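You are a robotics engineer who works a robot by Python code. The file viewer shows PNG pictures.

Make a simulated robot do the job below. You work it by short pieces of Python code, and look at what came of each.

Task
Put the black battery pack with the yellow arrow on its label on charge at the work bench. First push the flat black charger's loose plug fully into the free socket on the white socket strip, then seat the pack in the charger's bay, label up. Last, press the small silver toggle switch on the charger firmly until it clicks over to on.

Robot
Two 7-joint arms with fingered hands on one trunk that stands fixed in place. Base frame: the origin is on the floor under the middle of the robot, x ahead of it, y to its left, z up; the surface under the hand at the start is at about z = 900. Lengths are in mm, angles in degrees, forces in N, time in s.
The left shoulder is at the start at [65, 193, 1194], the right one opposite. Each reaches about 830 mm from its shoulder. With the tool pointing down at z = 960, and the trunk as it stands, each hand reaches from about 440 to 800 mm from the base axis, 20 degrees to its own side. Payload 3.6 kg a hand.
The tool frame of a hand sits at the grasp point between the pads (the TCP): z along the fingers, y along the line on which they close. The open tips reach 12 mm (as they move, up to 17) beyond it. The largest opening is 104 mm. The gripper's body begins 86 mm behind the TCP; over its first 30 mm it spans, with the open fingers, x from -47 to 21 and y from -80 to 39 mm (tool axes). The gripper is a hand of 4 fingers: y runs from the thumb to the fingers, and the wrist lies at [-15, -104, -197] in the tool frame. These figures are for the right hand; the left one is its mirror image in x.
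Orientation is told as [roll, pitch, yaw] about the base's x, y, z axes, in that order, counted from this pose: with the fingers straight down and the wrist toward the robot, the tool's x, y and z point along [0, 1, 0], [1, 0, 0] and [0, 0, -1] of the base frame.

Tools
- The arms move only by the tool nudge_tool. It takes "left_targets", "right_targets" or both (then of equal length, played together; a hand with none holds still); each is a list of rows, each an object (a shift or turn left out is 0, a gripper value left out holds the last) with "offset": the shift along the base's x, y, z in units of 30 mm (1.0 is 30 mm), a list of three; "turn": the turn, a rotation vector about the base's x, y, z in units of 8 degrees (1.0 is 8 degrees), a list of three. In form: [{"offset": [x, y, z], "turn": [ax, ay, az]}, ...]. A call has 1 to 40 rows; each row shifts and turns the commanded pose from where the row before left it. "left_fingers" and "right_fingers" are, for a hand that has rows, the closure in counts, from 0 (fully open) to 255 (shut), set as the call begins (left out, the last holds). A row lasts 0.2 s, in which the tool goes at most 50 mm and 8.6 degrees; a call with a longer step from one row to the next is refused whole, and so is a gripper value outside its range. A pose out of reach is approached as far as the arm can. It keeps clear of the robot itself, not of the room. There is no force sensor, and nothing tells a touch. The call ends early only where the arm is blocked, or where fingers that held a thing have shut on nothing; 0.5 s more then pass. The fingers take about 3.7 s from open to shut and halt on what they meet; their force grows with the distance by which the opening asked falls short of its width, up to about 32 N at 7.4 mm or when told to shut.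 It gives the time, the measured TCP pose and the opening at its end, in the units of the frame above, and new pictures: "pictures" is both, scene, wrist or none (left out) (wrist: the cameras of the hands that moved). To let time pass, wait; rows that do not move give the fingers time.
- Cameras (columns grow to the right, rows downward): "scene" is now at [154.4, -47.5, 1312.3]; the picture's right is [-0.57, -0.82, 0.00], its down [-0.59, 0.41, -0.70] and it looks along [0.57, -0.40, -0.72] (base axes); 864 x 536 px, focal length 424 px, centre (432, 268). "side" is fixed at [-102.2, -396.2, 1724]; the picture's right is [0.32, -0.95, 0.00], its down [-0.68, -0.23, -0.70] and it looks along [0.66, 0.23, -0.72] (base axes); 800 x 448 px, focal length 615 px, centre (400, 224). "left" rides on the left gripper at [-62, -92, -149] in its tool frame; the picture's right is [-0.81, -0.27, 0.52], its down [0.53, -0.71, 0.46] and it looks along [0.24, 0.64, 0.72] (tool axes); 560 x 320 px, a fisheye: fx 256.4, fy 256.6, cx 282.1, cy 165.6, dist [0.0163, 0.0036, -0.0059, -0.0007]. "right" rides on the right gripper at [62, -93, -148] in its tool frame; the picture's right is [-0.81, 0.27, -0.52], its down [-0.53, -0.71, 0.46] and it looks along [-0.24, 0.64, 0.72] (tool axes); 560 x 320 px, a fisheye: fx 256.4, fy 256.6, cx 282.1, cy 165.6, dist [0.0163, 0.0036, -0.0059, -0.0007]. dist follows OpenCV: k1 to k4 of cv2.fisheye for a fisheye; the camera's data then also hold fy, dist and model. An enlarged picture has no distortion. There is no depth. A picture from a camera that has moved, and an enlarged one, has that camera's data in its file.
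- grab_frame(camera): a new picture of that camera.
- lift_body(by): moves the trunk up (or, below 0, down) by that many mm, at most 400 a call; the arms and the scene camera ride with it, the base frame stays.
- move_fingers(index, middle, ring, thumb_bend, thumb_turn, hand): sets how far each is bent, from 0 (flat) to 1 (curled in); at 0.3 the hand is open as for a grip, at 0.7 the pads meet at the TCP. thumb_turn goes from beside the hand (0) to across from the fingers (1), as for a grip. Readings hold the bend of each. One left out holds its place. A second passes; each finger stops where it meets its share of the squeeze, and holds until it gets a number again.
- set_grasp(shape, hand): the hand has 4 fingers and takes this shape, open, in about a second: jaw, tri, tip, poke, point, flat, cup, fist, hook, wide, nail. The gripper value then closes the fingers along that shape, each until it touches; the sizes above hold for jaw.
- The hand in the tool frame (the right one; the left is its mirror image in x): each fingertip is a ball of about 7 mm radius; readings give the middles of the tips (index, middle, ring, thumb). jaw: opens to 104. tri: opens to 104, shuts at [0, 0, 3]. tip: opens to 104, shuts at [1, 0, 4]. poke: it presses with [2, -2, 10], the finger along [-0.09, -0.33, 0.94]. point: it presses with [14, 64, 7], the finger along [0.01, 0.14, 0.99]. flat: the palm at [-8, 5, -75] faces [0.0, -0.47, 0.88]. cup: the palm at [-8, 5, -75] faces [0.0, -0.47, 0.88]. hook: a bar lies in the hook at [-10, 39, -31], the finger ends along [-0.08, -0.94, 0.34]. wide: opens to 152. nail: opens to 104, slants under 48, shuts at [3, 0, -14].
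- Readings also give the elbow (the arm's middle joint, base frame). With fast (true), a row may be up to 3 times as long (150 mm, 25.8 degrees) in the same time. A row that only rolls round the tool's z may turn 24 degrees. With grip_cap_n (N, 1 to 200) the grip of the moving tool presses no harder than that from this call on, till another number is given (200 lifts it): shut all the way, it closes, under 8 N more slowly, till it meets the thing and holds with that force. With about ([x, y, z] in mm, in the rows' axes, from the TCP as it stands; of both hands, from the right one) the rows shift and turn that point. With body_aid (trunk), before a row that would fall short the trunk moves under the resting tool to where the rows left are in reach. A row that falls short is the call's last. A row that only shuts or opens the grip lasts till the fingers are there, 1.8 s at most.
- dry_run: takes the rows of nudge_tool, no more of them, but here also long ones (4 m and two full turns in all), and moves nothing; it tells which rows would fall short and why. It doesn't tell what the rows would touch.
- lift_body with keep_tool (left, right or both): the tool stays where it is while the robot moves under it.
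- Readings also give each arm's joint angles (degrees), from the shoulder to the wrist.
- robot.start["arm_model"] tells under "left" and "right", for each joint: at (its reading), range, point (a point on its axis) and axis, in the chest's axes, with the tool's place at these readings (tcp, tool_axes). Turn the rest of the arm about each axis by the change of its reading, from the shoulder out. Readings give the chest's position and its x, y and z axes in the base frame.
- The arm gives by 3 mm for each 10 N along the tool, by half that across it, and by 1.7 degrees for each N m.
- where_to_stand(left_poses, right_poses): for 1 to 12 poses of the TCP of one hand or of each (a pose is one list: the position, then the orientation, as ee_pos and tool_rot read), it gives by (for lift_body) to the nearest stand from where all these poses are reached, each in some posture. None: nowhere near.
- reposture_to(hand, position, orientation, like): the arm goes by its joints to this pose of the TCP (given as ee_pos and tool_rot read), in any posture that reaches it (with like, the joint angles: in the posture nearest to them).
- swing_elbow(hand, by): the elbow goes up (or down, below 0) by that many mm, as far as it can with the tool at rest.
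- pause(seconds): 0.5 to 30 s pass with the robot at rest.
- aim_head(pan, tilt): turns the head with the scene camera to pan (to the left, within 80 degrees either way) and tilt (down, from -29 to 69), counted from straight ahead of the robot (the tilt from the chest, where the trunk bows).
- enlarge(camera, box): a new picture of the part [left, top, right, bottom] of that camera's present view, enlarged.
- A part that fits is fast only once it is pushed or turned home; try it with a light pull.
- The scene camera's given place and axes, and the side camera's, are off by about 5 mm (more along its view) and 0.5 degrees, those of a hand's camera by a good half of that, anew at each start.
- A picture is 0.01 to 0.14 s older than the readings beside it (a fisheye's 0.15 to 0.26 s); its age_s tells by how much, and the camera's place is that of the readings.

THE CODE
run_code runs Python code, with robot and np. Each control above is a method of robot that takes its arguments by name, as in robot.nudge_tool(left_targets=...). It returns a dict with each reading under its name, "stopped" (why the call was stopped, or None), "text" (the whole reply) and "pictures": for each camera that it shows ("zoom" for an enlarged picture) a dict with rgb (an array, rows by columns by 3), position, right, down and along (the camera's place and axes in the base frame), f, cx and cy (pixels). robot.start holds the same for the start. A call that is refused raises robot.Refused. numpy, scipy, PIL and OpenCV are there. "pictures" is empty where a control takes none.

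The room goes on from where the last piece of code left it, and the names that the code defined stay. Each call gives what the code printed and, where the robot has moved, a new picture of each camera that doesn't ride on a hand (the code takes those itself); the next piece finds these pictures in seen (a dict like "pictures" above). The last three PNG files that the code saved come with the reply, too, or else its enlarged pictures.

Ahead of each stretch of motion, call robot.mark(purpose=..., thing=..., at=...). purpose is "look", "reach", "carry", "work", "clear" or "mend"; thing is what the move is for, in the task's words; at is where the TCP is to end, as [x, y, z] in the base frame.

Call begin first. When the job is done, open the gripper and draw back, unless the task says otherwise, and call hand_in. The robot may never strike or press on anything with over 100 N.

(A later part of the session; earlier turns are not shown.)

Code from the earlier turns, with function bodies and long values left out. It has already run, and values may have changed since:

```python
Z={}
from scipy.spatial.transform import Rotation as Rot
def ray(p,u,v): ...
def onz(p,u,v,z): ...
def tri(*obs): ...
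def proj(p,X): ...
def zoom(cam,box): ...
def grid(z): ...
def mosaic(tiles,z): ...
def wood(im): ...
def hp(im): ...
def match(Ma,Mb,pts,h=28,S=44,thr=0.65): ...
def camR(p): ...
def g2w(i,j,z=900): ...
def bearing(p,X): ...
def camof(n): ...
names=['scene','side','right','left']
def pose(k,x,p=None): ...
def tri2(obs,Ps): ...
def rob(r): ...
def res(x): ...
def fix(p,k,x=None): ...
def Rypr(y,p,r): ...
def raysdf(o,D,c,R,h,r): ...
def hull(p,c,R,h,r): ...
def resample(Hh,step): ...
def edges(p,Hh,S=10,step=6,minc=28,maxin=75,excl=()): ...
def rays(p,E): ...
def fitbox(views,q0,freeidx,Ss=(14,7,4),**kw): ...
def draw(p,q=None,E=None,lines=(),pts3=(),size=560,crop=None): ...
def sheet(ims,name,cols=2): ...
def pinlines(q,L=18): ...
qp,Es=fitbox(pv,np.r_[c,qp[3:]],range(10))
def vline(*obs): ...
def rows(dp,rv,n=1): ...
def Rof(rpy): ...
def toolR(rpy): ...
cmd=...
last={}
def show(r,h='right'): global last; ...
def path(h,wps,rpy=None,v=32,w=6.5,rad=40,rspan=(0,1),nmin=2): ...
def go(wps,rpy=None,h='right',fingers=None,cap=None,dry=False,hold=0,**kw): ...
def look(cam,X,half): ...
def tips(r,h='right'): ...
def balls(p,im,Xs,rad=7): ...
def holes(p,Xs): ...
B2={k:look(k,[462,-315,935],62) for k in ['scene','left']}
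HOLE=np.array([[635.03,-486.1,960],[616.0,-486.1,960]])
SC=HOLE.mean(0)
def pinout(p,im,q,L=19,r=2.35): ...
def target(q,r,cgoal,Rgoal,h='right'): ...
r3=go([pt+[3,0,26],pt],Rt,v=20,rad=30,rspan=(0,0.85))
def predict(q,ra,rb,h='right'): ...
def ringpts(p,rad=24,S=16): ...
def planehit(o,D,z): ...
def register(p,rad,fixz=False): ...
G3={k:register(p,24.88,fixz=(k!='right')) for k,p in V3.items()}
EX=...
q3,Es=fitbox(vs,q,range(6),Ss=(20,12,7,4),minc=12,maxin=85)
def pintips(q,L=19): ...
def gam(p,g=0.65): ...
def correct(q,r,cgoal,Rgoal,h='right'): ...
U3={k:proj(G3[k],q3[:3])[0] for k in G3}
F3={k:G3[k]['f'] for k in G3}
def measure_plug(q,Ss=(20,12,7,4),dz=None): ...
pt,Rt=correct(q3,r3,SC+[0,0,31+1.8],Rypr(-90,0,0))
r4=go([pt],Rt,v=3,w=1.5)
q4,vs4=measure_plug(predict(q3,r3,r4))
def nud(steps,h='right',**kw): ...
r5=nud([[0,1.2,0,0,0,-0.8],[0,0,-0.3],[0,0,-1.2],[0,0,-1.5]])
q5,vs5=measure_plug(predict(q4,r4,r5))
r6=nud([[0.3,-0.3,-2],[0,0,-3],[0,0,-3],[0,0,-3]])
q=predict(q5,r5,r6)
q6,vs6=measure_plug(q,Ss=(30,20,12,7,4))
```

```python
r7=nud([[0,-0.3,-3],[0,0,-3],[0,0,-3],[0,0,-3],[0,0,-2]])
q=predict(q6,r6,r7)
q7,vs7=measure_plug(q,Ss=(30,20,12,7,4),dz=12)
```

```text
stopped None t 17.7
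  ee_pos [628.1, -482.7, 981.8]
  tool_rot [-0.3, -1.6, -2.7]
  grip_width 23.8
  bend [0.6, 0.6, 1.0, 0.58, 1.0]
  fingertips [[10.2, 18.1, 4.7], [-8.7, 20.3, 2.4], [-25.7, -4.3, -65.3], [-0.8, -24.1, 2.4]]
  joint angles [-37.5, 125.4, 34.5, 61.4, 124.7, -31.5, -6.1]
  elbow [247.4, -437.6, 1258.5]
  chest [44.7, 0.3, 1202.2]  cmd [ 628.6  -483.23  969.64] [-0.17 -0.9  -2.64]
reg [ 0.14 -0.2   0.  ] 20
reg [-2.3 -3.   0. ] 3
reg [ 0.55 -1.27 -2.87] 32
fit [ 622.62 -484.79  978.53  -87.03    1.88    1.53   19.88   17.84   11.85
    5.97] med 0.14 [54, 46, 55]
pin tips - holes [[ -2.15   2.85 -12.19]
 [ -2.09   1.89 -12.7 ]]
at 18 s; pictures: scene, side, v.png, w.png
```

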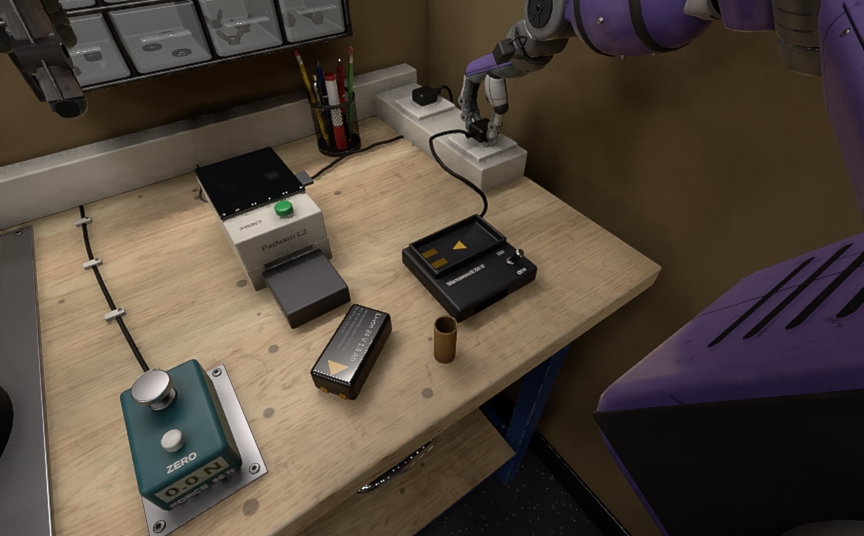

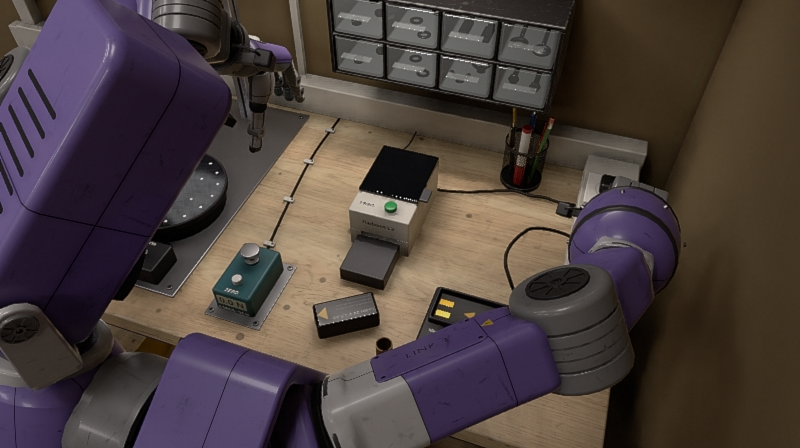

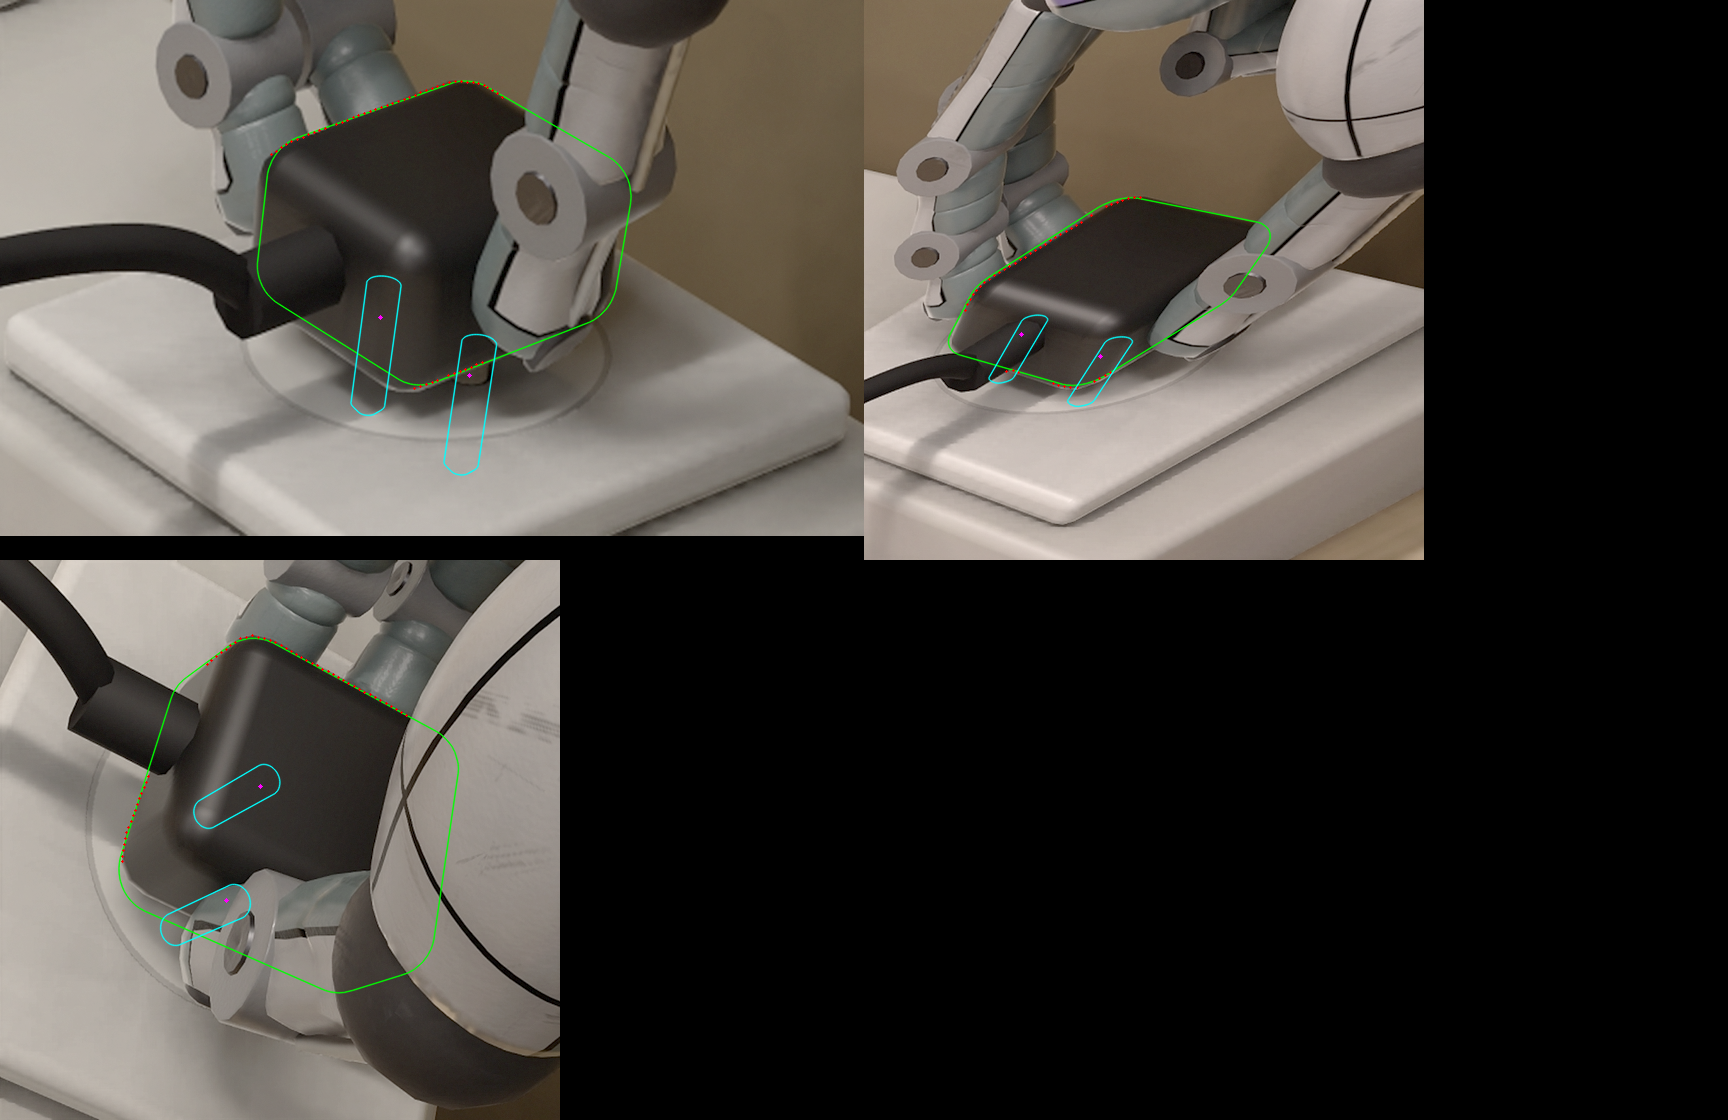

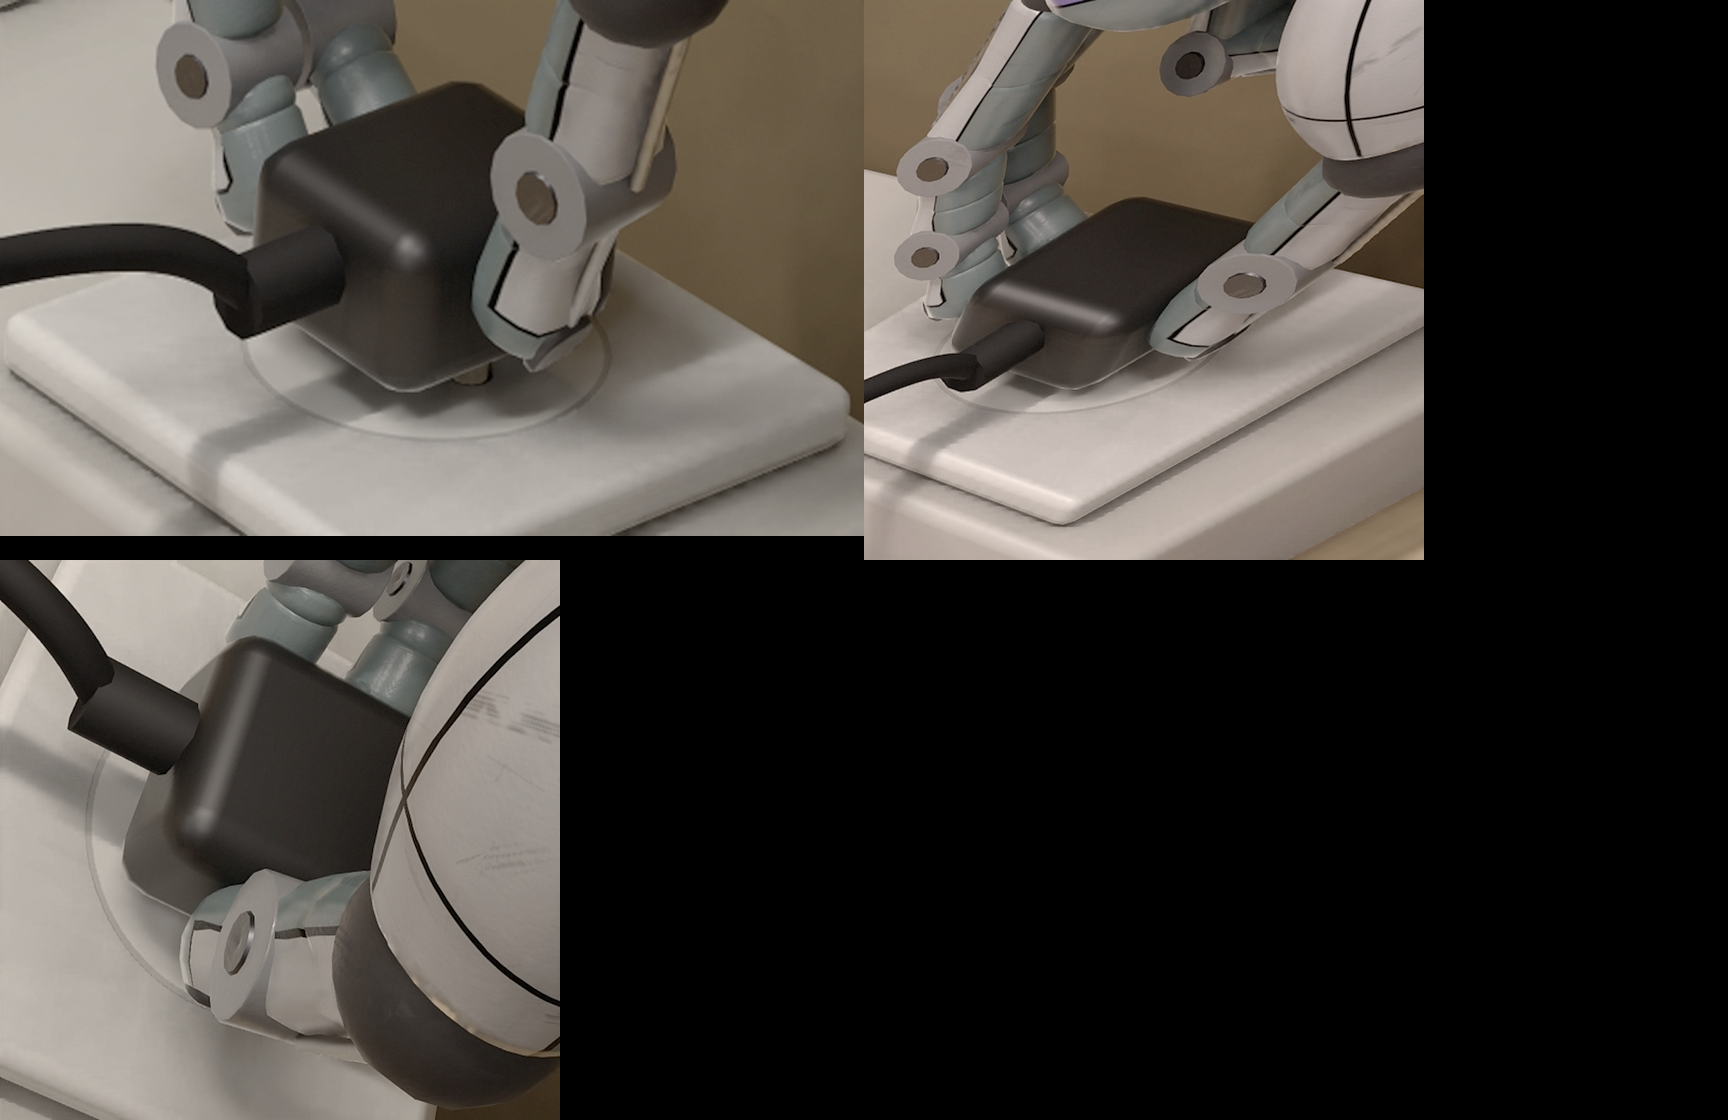

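```python
def gap(z0,ex=True,cams=('scene','left')):
    q=np.r_[SC[:2],z0,-90,0,0,qp[6:]];ims=[]
    for k in cams:
        p=look(k,SC+[0,0,12],34);u=proj(p,q[:3])[0]
        e=[tuple((np.array(b)-np.tile(U3[k],2))*p['f']/F3[k]+np.tile(u,2)) for b in EX[k][:2 if ex else 1]] if k in EX else []
        qq,Es=fitbox([(p,e)],q,[2],Ss=(20,10,6),minc=12,maxin=85)
        print(k,'gap',round(qq[2]-972,2));ims+=[draw(gam(p),qq,Es[0],pts3=HOLE),gam(p)['rgb']]
    sheet(ims,'v.png')
gap(977)
```

```text
fit [ 625.51 -486.1   976.38  -90.      0.      0.     19.88   17.84   11.85
    5.97] med 0.254 [87]
scene gap 4.38
fit [ 625.51 -486.1   976.34  -90.      0.      0.     19.88   17.84   11.85
    5.97] med 0.144 [50]
left gap 4.34
at 18 s; pictures: v.png
```

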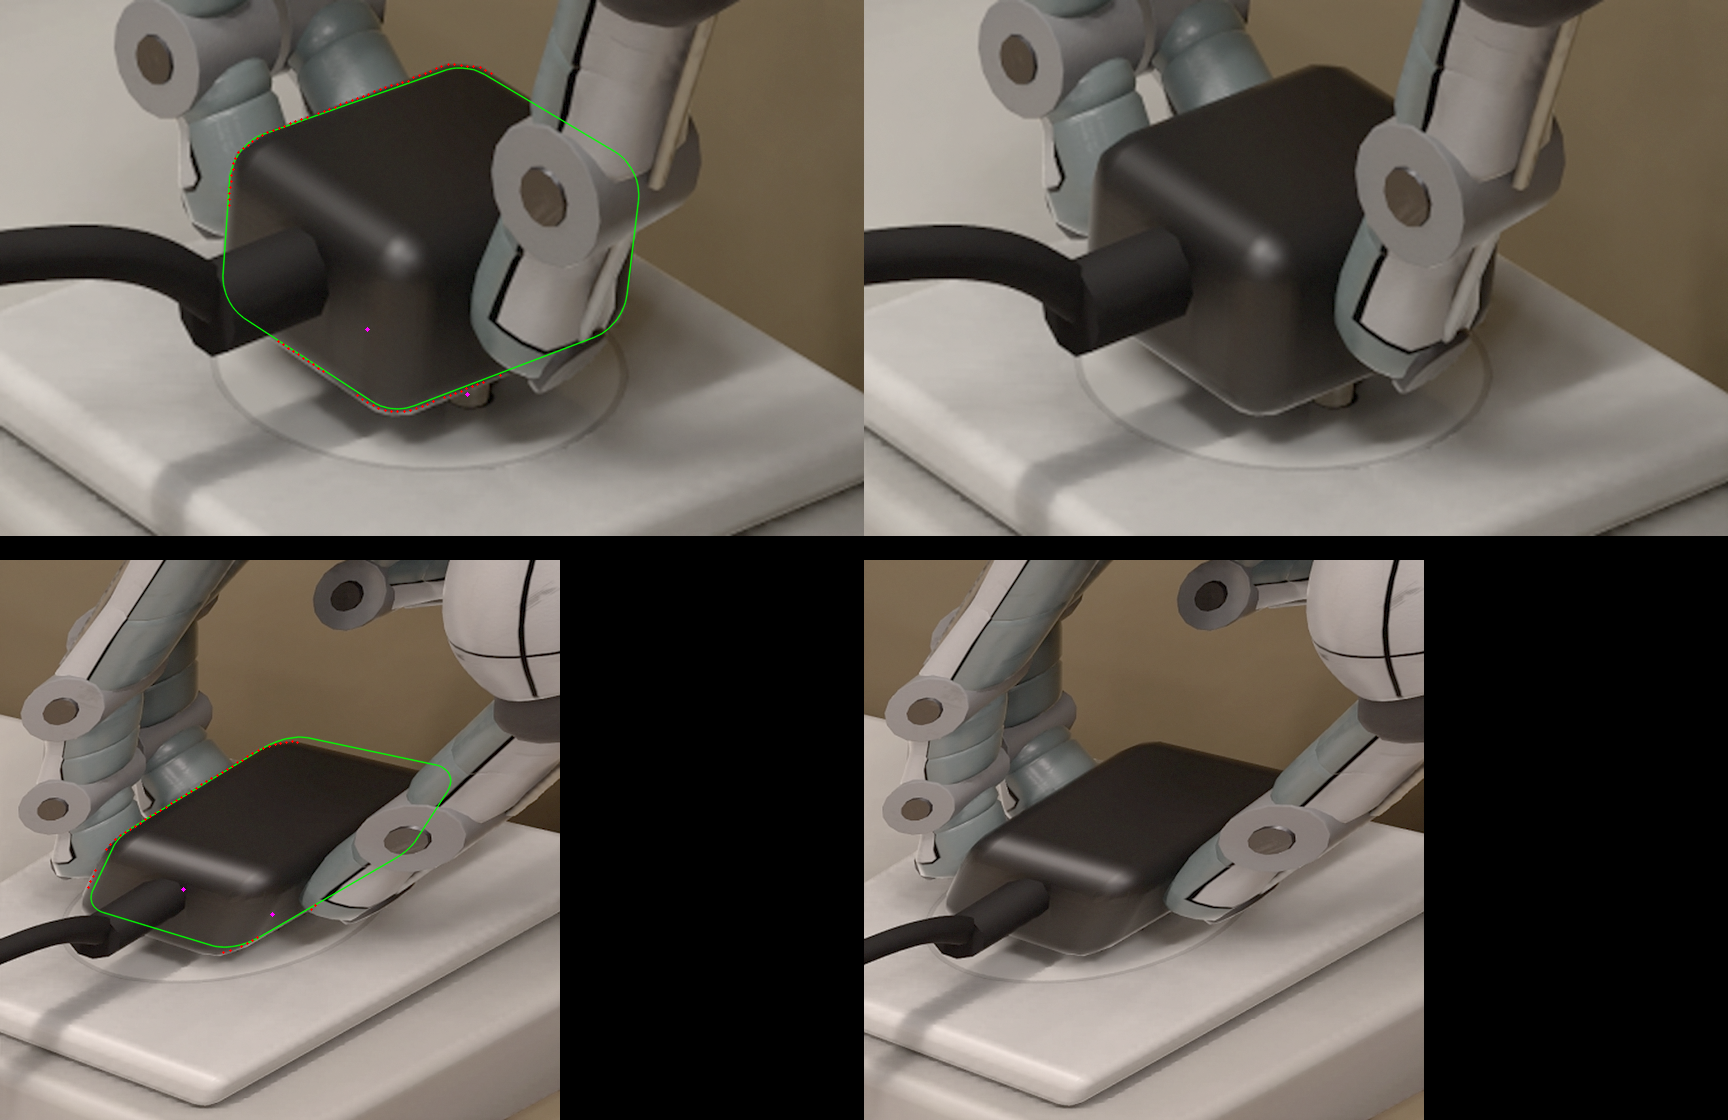

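```python
r8=nud([[0,0,-2.5],[0,0,-2.5],[0,0,-2],[0,0,-1.5]])
gap(972.5)
```

```text
stopped None t 18.6
  ee_pos [630.4, -483.2, 976.8]
  tool_rot [-0.2, -1.5, -3.1]
  grip_width 24.4
  bend [0.61, 0.61, 1.0, 0.57, 1.0]
  fingertips [[11.1, 19.3, 4.5], [-6.5, 20.2, 3.3], [-25.7, -4.3, -65.3], [0.7, -24.3, 2.0]]
  joint angles [-38.5, 125.6, 34.8, 60.8, 125.0, -31.2, -6.3]
  elbow [251.7, -437.7, 1255.3]
  chest [44.3, 0.4, 1202.2]  cmd [ 628.6  -483.23  961.14] [-0.17 -0.9  -2.64]
fit [ 625.51 -486.1   972.03  -90.      0.      0.     19.88   17.84   11.85
    5.97] med 0.171 [84]
scene gap 0.03
fit [ 625.51 -486.1   972.2   -90.      0.      0.     19.88   17.84   11.85
    5.97] med 0.145 [59]
left gap 0.2
at 19 s; pictures: scene, side, v.png
```

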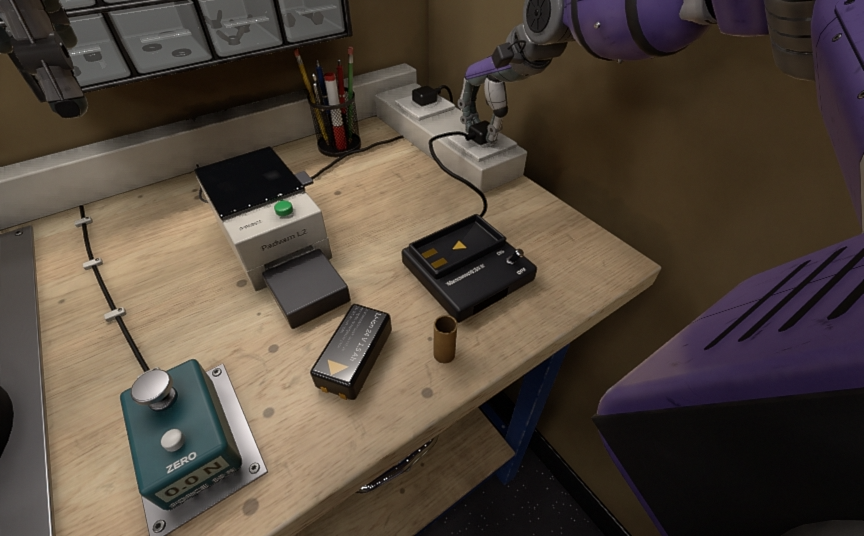

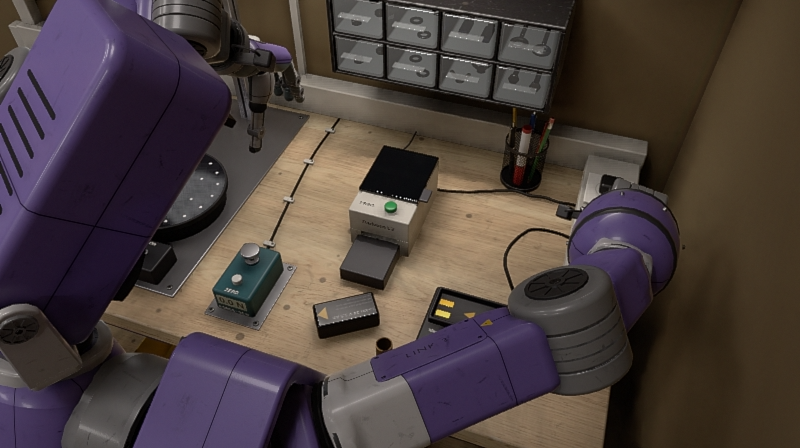

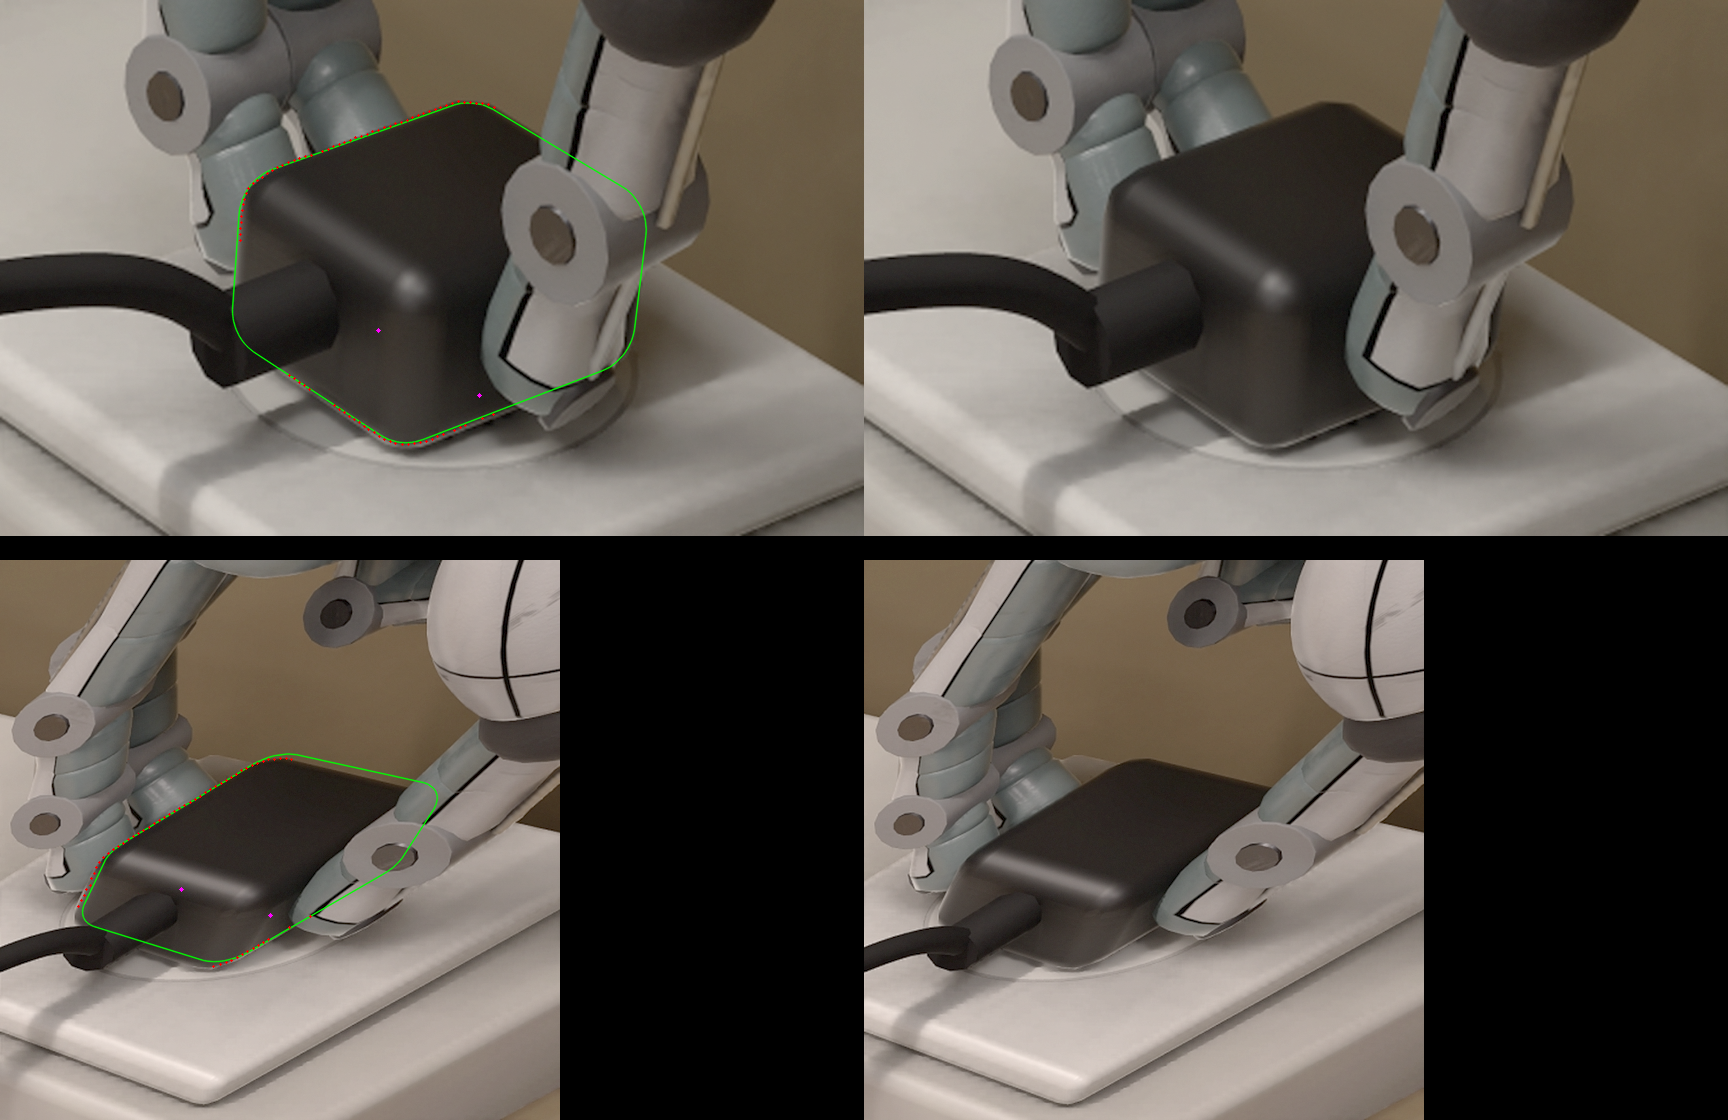

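```python
robot.mark(purpose='work',thing="light pull on the plug to check that it holds",at=[629,-483.2,979])
r9=nud([[0.2,0,3],[0.2,0,6],[0,0,5],[0,0,3],[0,0,1.3]])
gap(972.5)
```

```text
stopped None t 19.8
  ee_pos [629.8, -484.8, 976.9]
  tool_rot [-0.1, -0.8, -2.9]
  grip_width 23.8
  bend [0.6, 0.6, 1.0, 0.55, 1.0]
  fingertips [[11.1, 19.3, 4.5], [-7.5, 20.6, 3.8], [-25.7, -4.3, -65.3], [0.1, -24.1, 2.8]]
  joint angles [-37.2, 126.2, 32.5, 61.3, 126.7, -31.3, -6.8]
  elbow [248.7, -434.8, 1262.1]
  chest [47.6, -1.3, 1203.7]  cmd [ 629.   -483.23  979.44] [-0.17 -0.9  -2.64]
fit [ 625.51 -486.1   971.83  -90.      0.      0.     19.88   17.84   11.85
    5.97] med 0.135 [80]
scene gap -0.17
fit [ 625.51 -486.1   975.27  -90.      0.      0.     19.88   17.84   11.85
    5.97] med 0.146 [38]
left gap 3.27
at 20 s; pictures: scene, side, v.png
```

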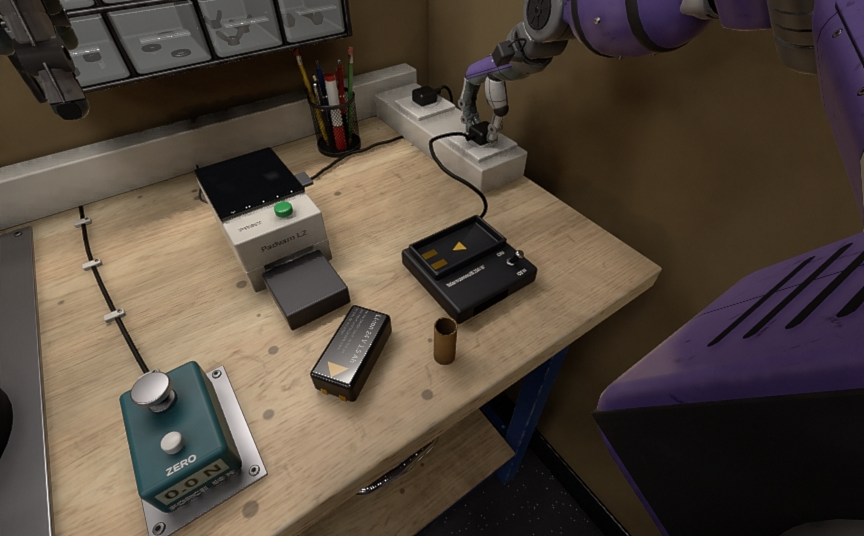

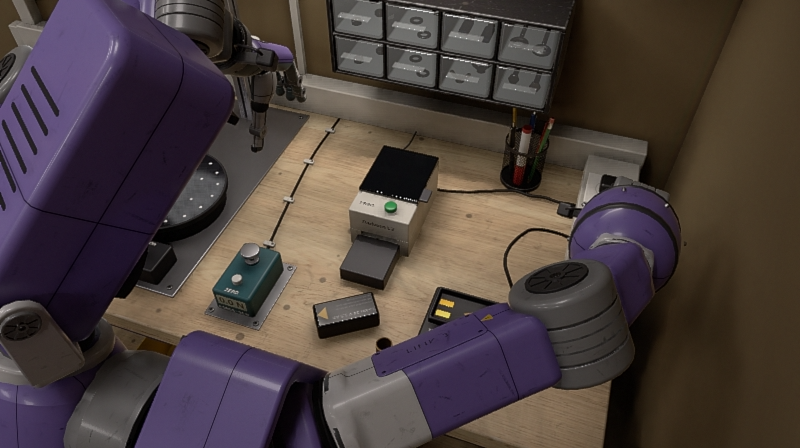

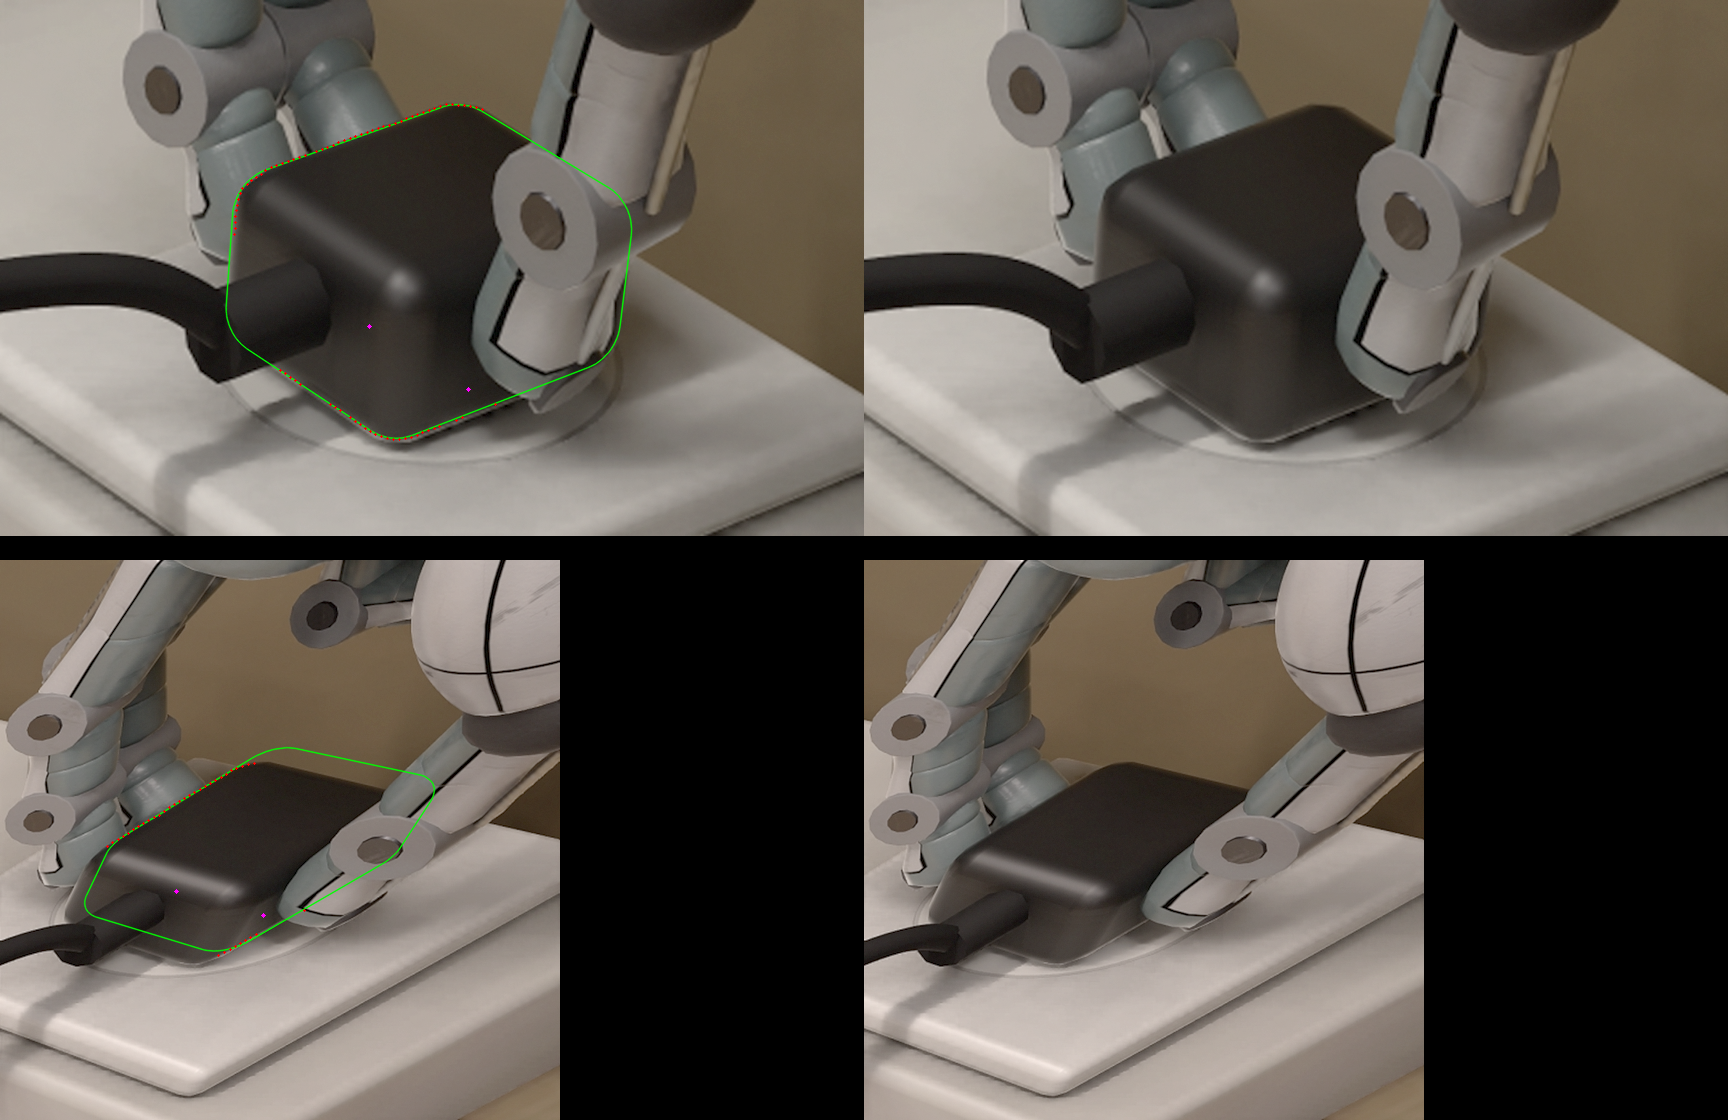

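```python
bv=[(fix(Z['bat_sc'],'scene'),[(190,420,340,510),(365,180,560,510)]),(fix(Z['bat_si'],'side'),[(165,310,620,430)]),(fix(Z['bat_l'],'left'),[])]
qb,Es=fitbox(bv,[409.7,-125.6,917.3,125,0,0,50,25,17,4.5],[0,1,2,3,6,7,9],Ss=(14,7,4))
sheet([draw(p,qb,E) for (p,_),E in zip(bv,Es)],'b.png')
a,b=B2['scene'],B2['left'];cs=fix(Z['ch_si'],'side');cr=fix(Z['ch_r2'],'right')
for n,o in {'tip':[(a,386.5,292),(b,1044.5-864,284)],'a':[(a,422,245.5),(b,1069-864,248)],'b':[(a,465,285),(b,1116-864,280),(cs,433,167),(cr,318.5,236)],
 'c1a':[(a,277.5,287.5),(b,950.5-864,280)],'c2b':[(a,357.5,367.5),(b,1031-864,342)],
 'rim nr':[(a,682,228),(b,1358-864,249),(cs,547,238),(cr,420,354)],'rim fl':[(a,149,264),(cs,294,25),(cr,210,28)]}.items(): print(n,*tri(*o))
def rect(c,hx,hy,z,yaw=0):
    return [np.r_[np.array(c)+(Rypr(yaw,0,0)@[sx*hx,sy*hy,0])[:2],z] for sx,sy in[(1,1),(1,-1),(-1,-1),(-1,1),(1,1)]]
BC=[464.6,-311.8]
L=[rect(BC,26.5,51.5,943),rect(BC,31.5,56.5,943),rect(BC,26.5,51.5,931.5),rect(BC,31.5,56.5,930.5)]
sheet([draw(gam(p,0.55),lines=L) for p in (a,cs,cr,b)],'v.png')
```

```text
fit [ 409.83 -125.55  917.22  124.94    0.      0.     49.87   24.85   17.
    4.99] med 0.057 [127, 141, 189]
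tip [ 464.13 -303.17  931.91] [0.1, 0.1]
a [ 471.9  -319.55  932.13] [0.0, 0.0]
b [ 455.73 -319.81  931.51] [0.1, 0.4, 0.2, 0.1]
c1a [ 479.59 -283.11  932.24] [0.0, 0.0]
c2b [ 448.13 -282.74  931.95] [0.1, 0.1]
rim nr [ 433.51 -365.83  941.59] [0.4, 0.4, 0.5, 0.5]
rim fl [ 493.05 -256.56  943.32] [0.2, 0.7, 0.5]
at 20 s; pictures: b.png, v.png
```

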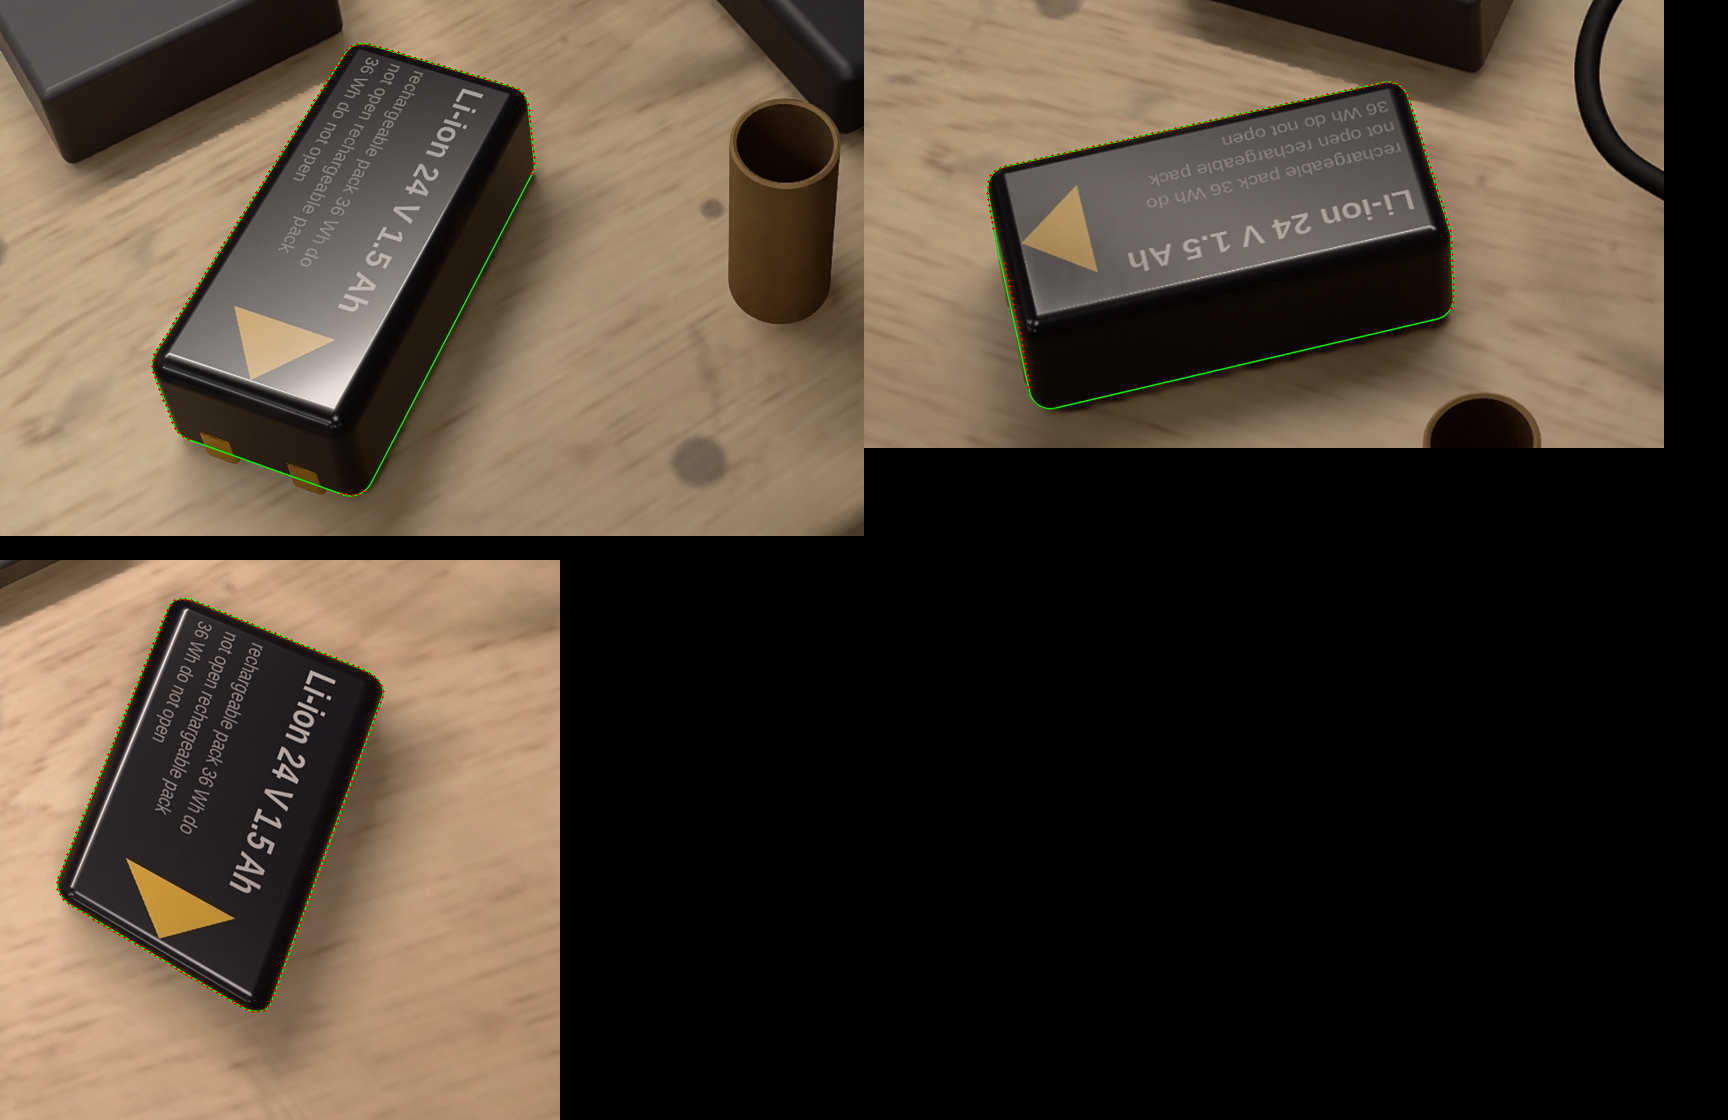

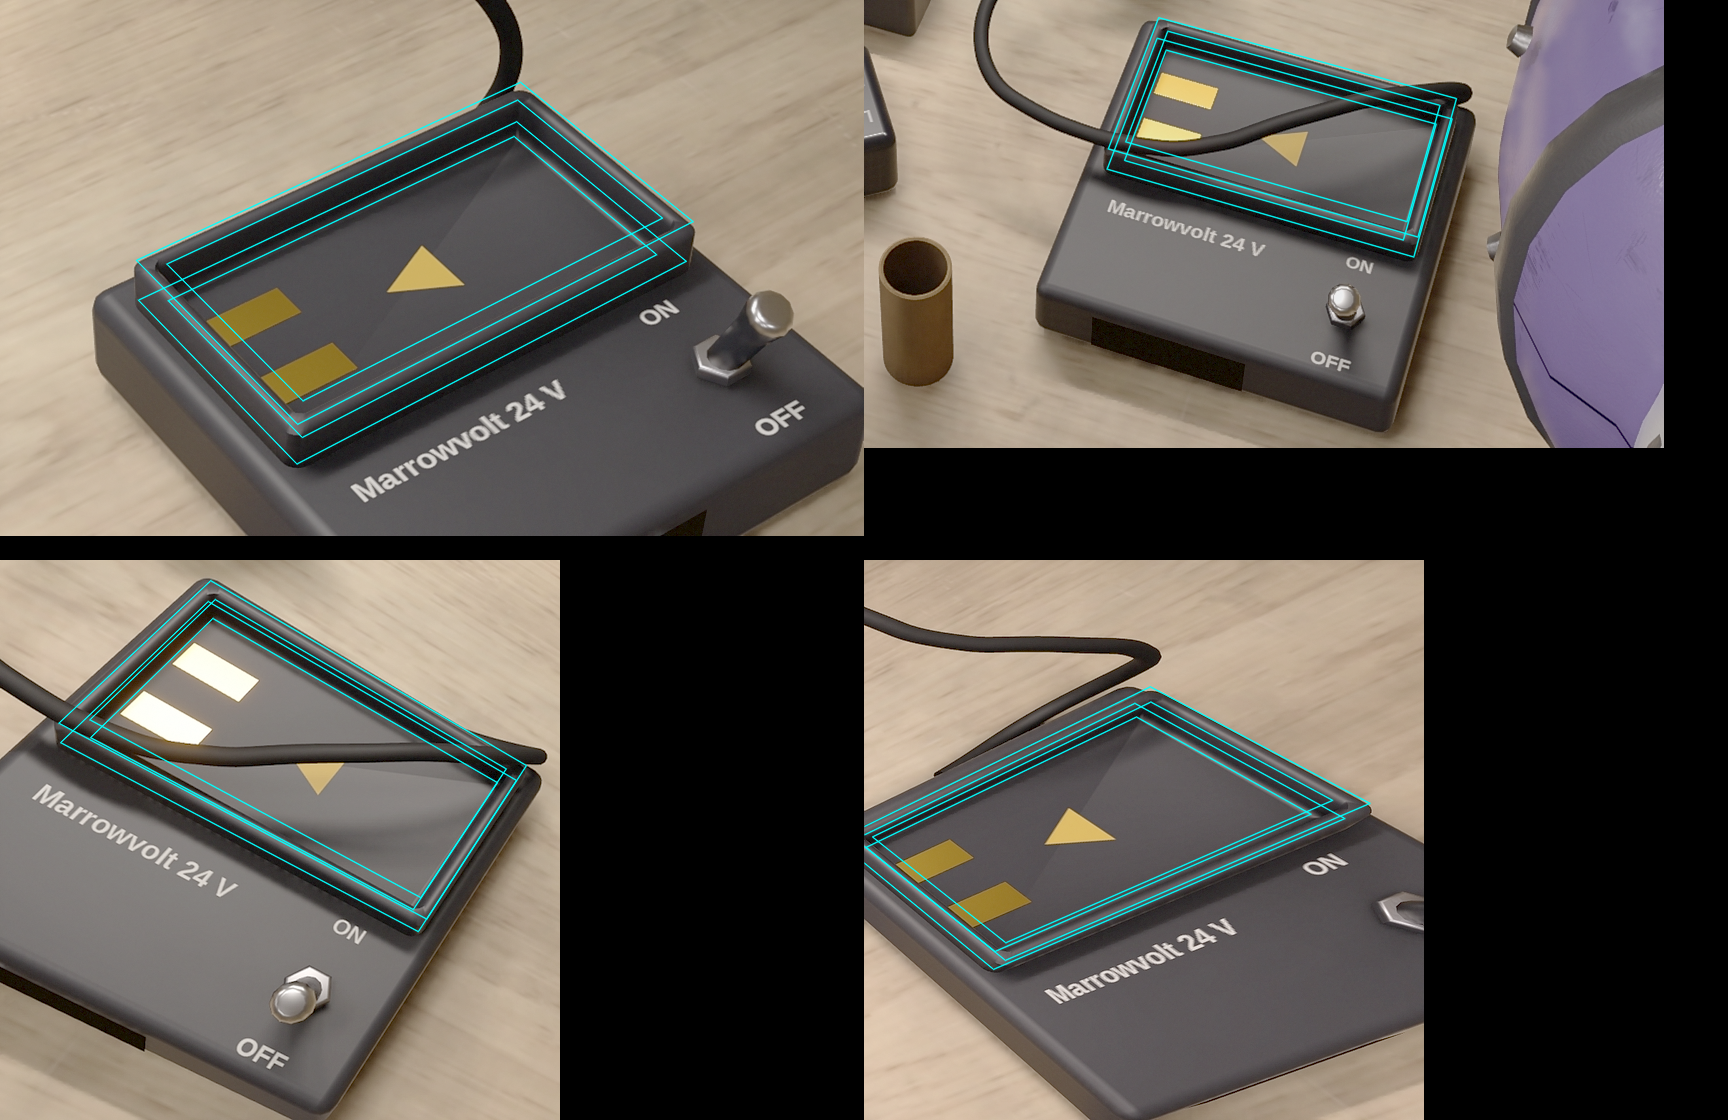

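```python
robot.mark(purpose='clear',thing="the plug, now in its socket",at=[622,-475,1040])
r=nud([[0,0,0]],right_fingers=135)
robot.mark(purpose='reach',thing="the black battery pack",at=[411,-124.5,927])
wps=[[625,-480,1055],[415,-135,1040],[411,-124.7,972]]
go(wps,[0,0,35],dry=True,rad=45,rspan=(0.1,0.85))
r=go(wps,[0,0,35],fingers=88,rad=45,rspan=(0.1,0.85),v=36)
V={k:look(k,[410,-125,945],70) for k in names}
sheet([balls(p,draw(p,qb),tips(last)) for p in V.values()],'b.png')
gap(972.5,ex=False)
```

```text
stopped None t 21.2
  ee_pos [628.0, -482.5, 980.6]
  tool_rot [-0.2, -0.9, -2.7]
  grip_width 49.6
  bend [0.51, 0.51, 0.96, 0.51, 1.0]
  fingertips [[9.9, 32.0, 3.5], [-8.7, 32.1, 3.0], [-25.1, -7.6, -56.0], [-0.5, -33.6, 3.0]]
  joint angles [-36.8, 126.0, 32.4, 61.6, 126.6, -31.4, -6.9]
  elbow [248.5, -436.6, 1262.2]
  chest [46.1, 0.1, 1203.7]  cmd [ 629.   -483.23  979.44] [-0.17 -0.9  -2.64]
22 every row is in reach
right fingertips at the last pose, as now bent (base frame): [[431.0, -99.0, 969.0], [442.0, -114.0, 970.0], [419.0, -149.0, 1029.0], [383.0, -144.0, 969.0]]
stopped None t 25.7
  ee_pos [411.1, -121.7, 973.8]
  tool_rot [0.0, -0.2, 34.9]
  grip_width 67.3
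  bend [0.44, 0.44, 0.95, 0.44, 0.99]
  fingertips [[9.1, 41.1, 4.0], [-8.7, 41.7, 3.9], [-25.2, -6.8, -55.2], [-0.1, -41.7, 2.8]]
  joint angles [-19.3, 131.4, 31.8, 138.0, 51.4, -32.8, 70.8]
  elbow [238.0, -416.6, 1330.2]
  chest [47.4, 0.7, 1204.3]  cmd [ 411.  -124.7  972. ] [ 0.  0. 35.]
fit [ 625.51 -486.1   971.48  -90.      0.      0.     19.88   17.84   11.85
    5.97] med 0.4 [24]
scene gap -0.52
fit [ 625.51 -486.1   972.57  -90.      0.      0.     19.88   17.84   11.85
    5.97] med 1.052 [102]
left gap 0.57
at 26 s; pictures: scene, side, b.png, v.png
```

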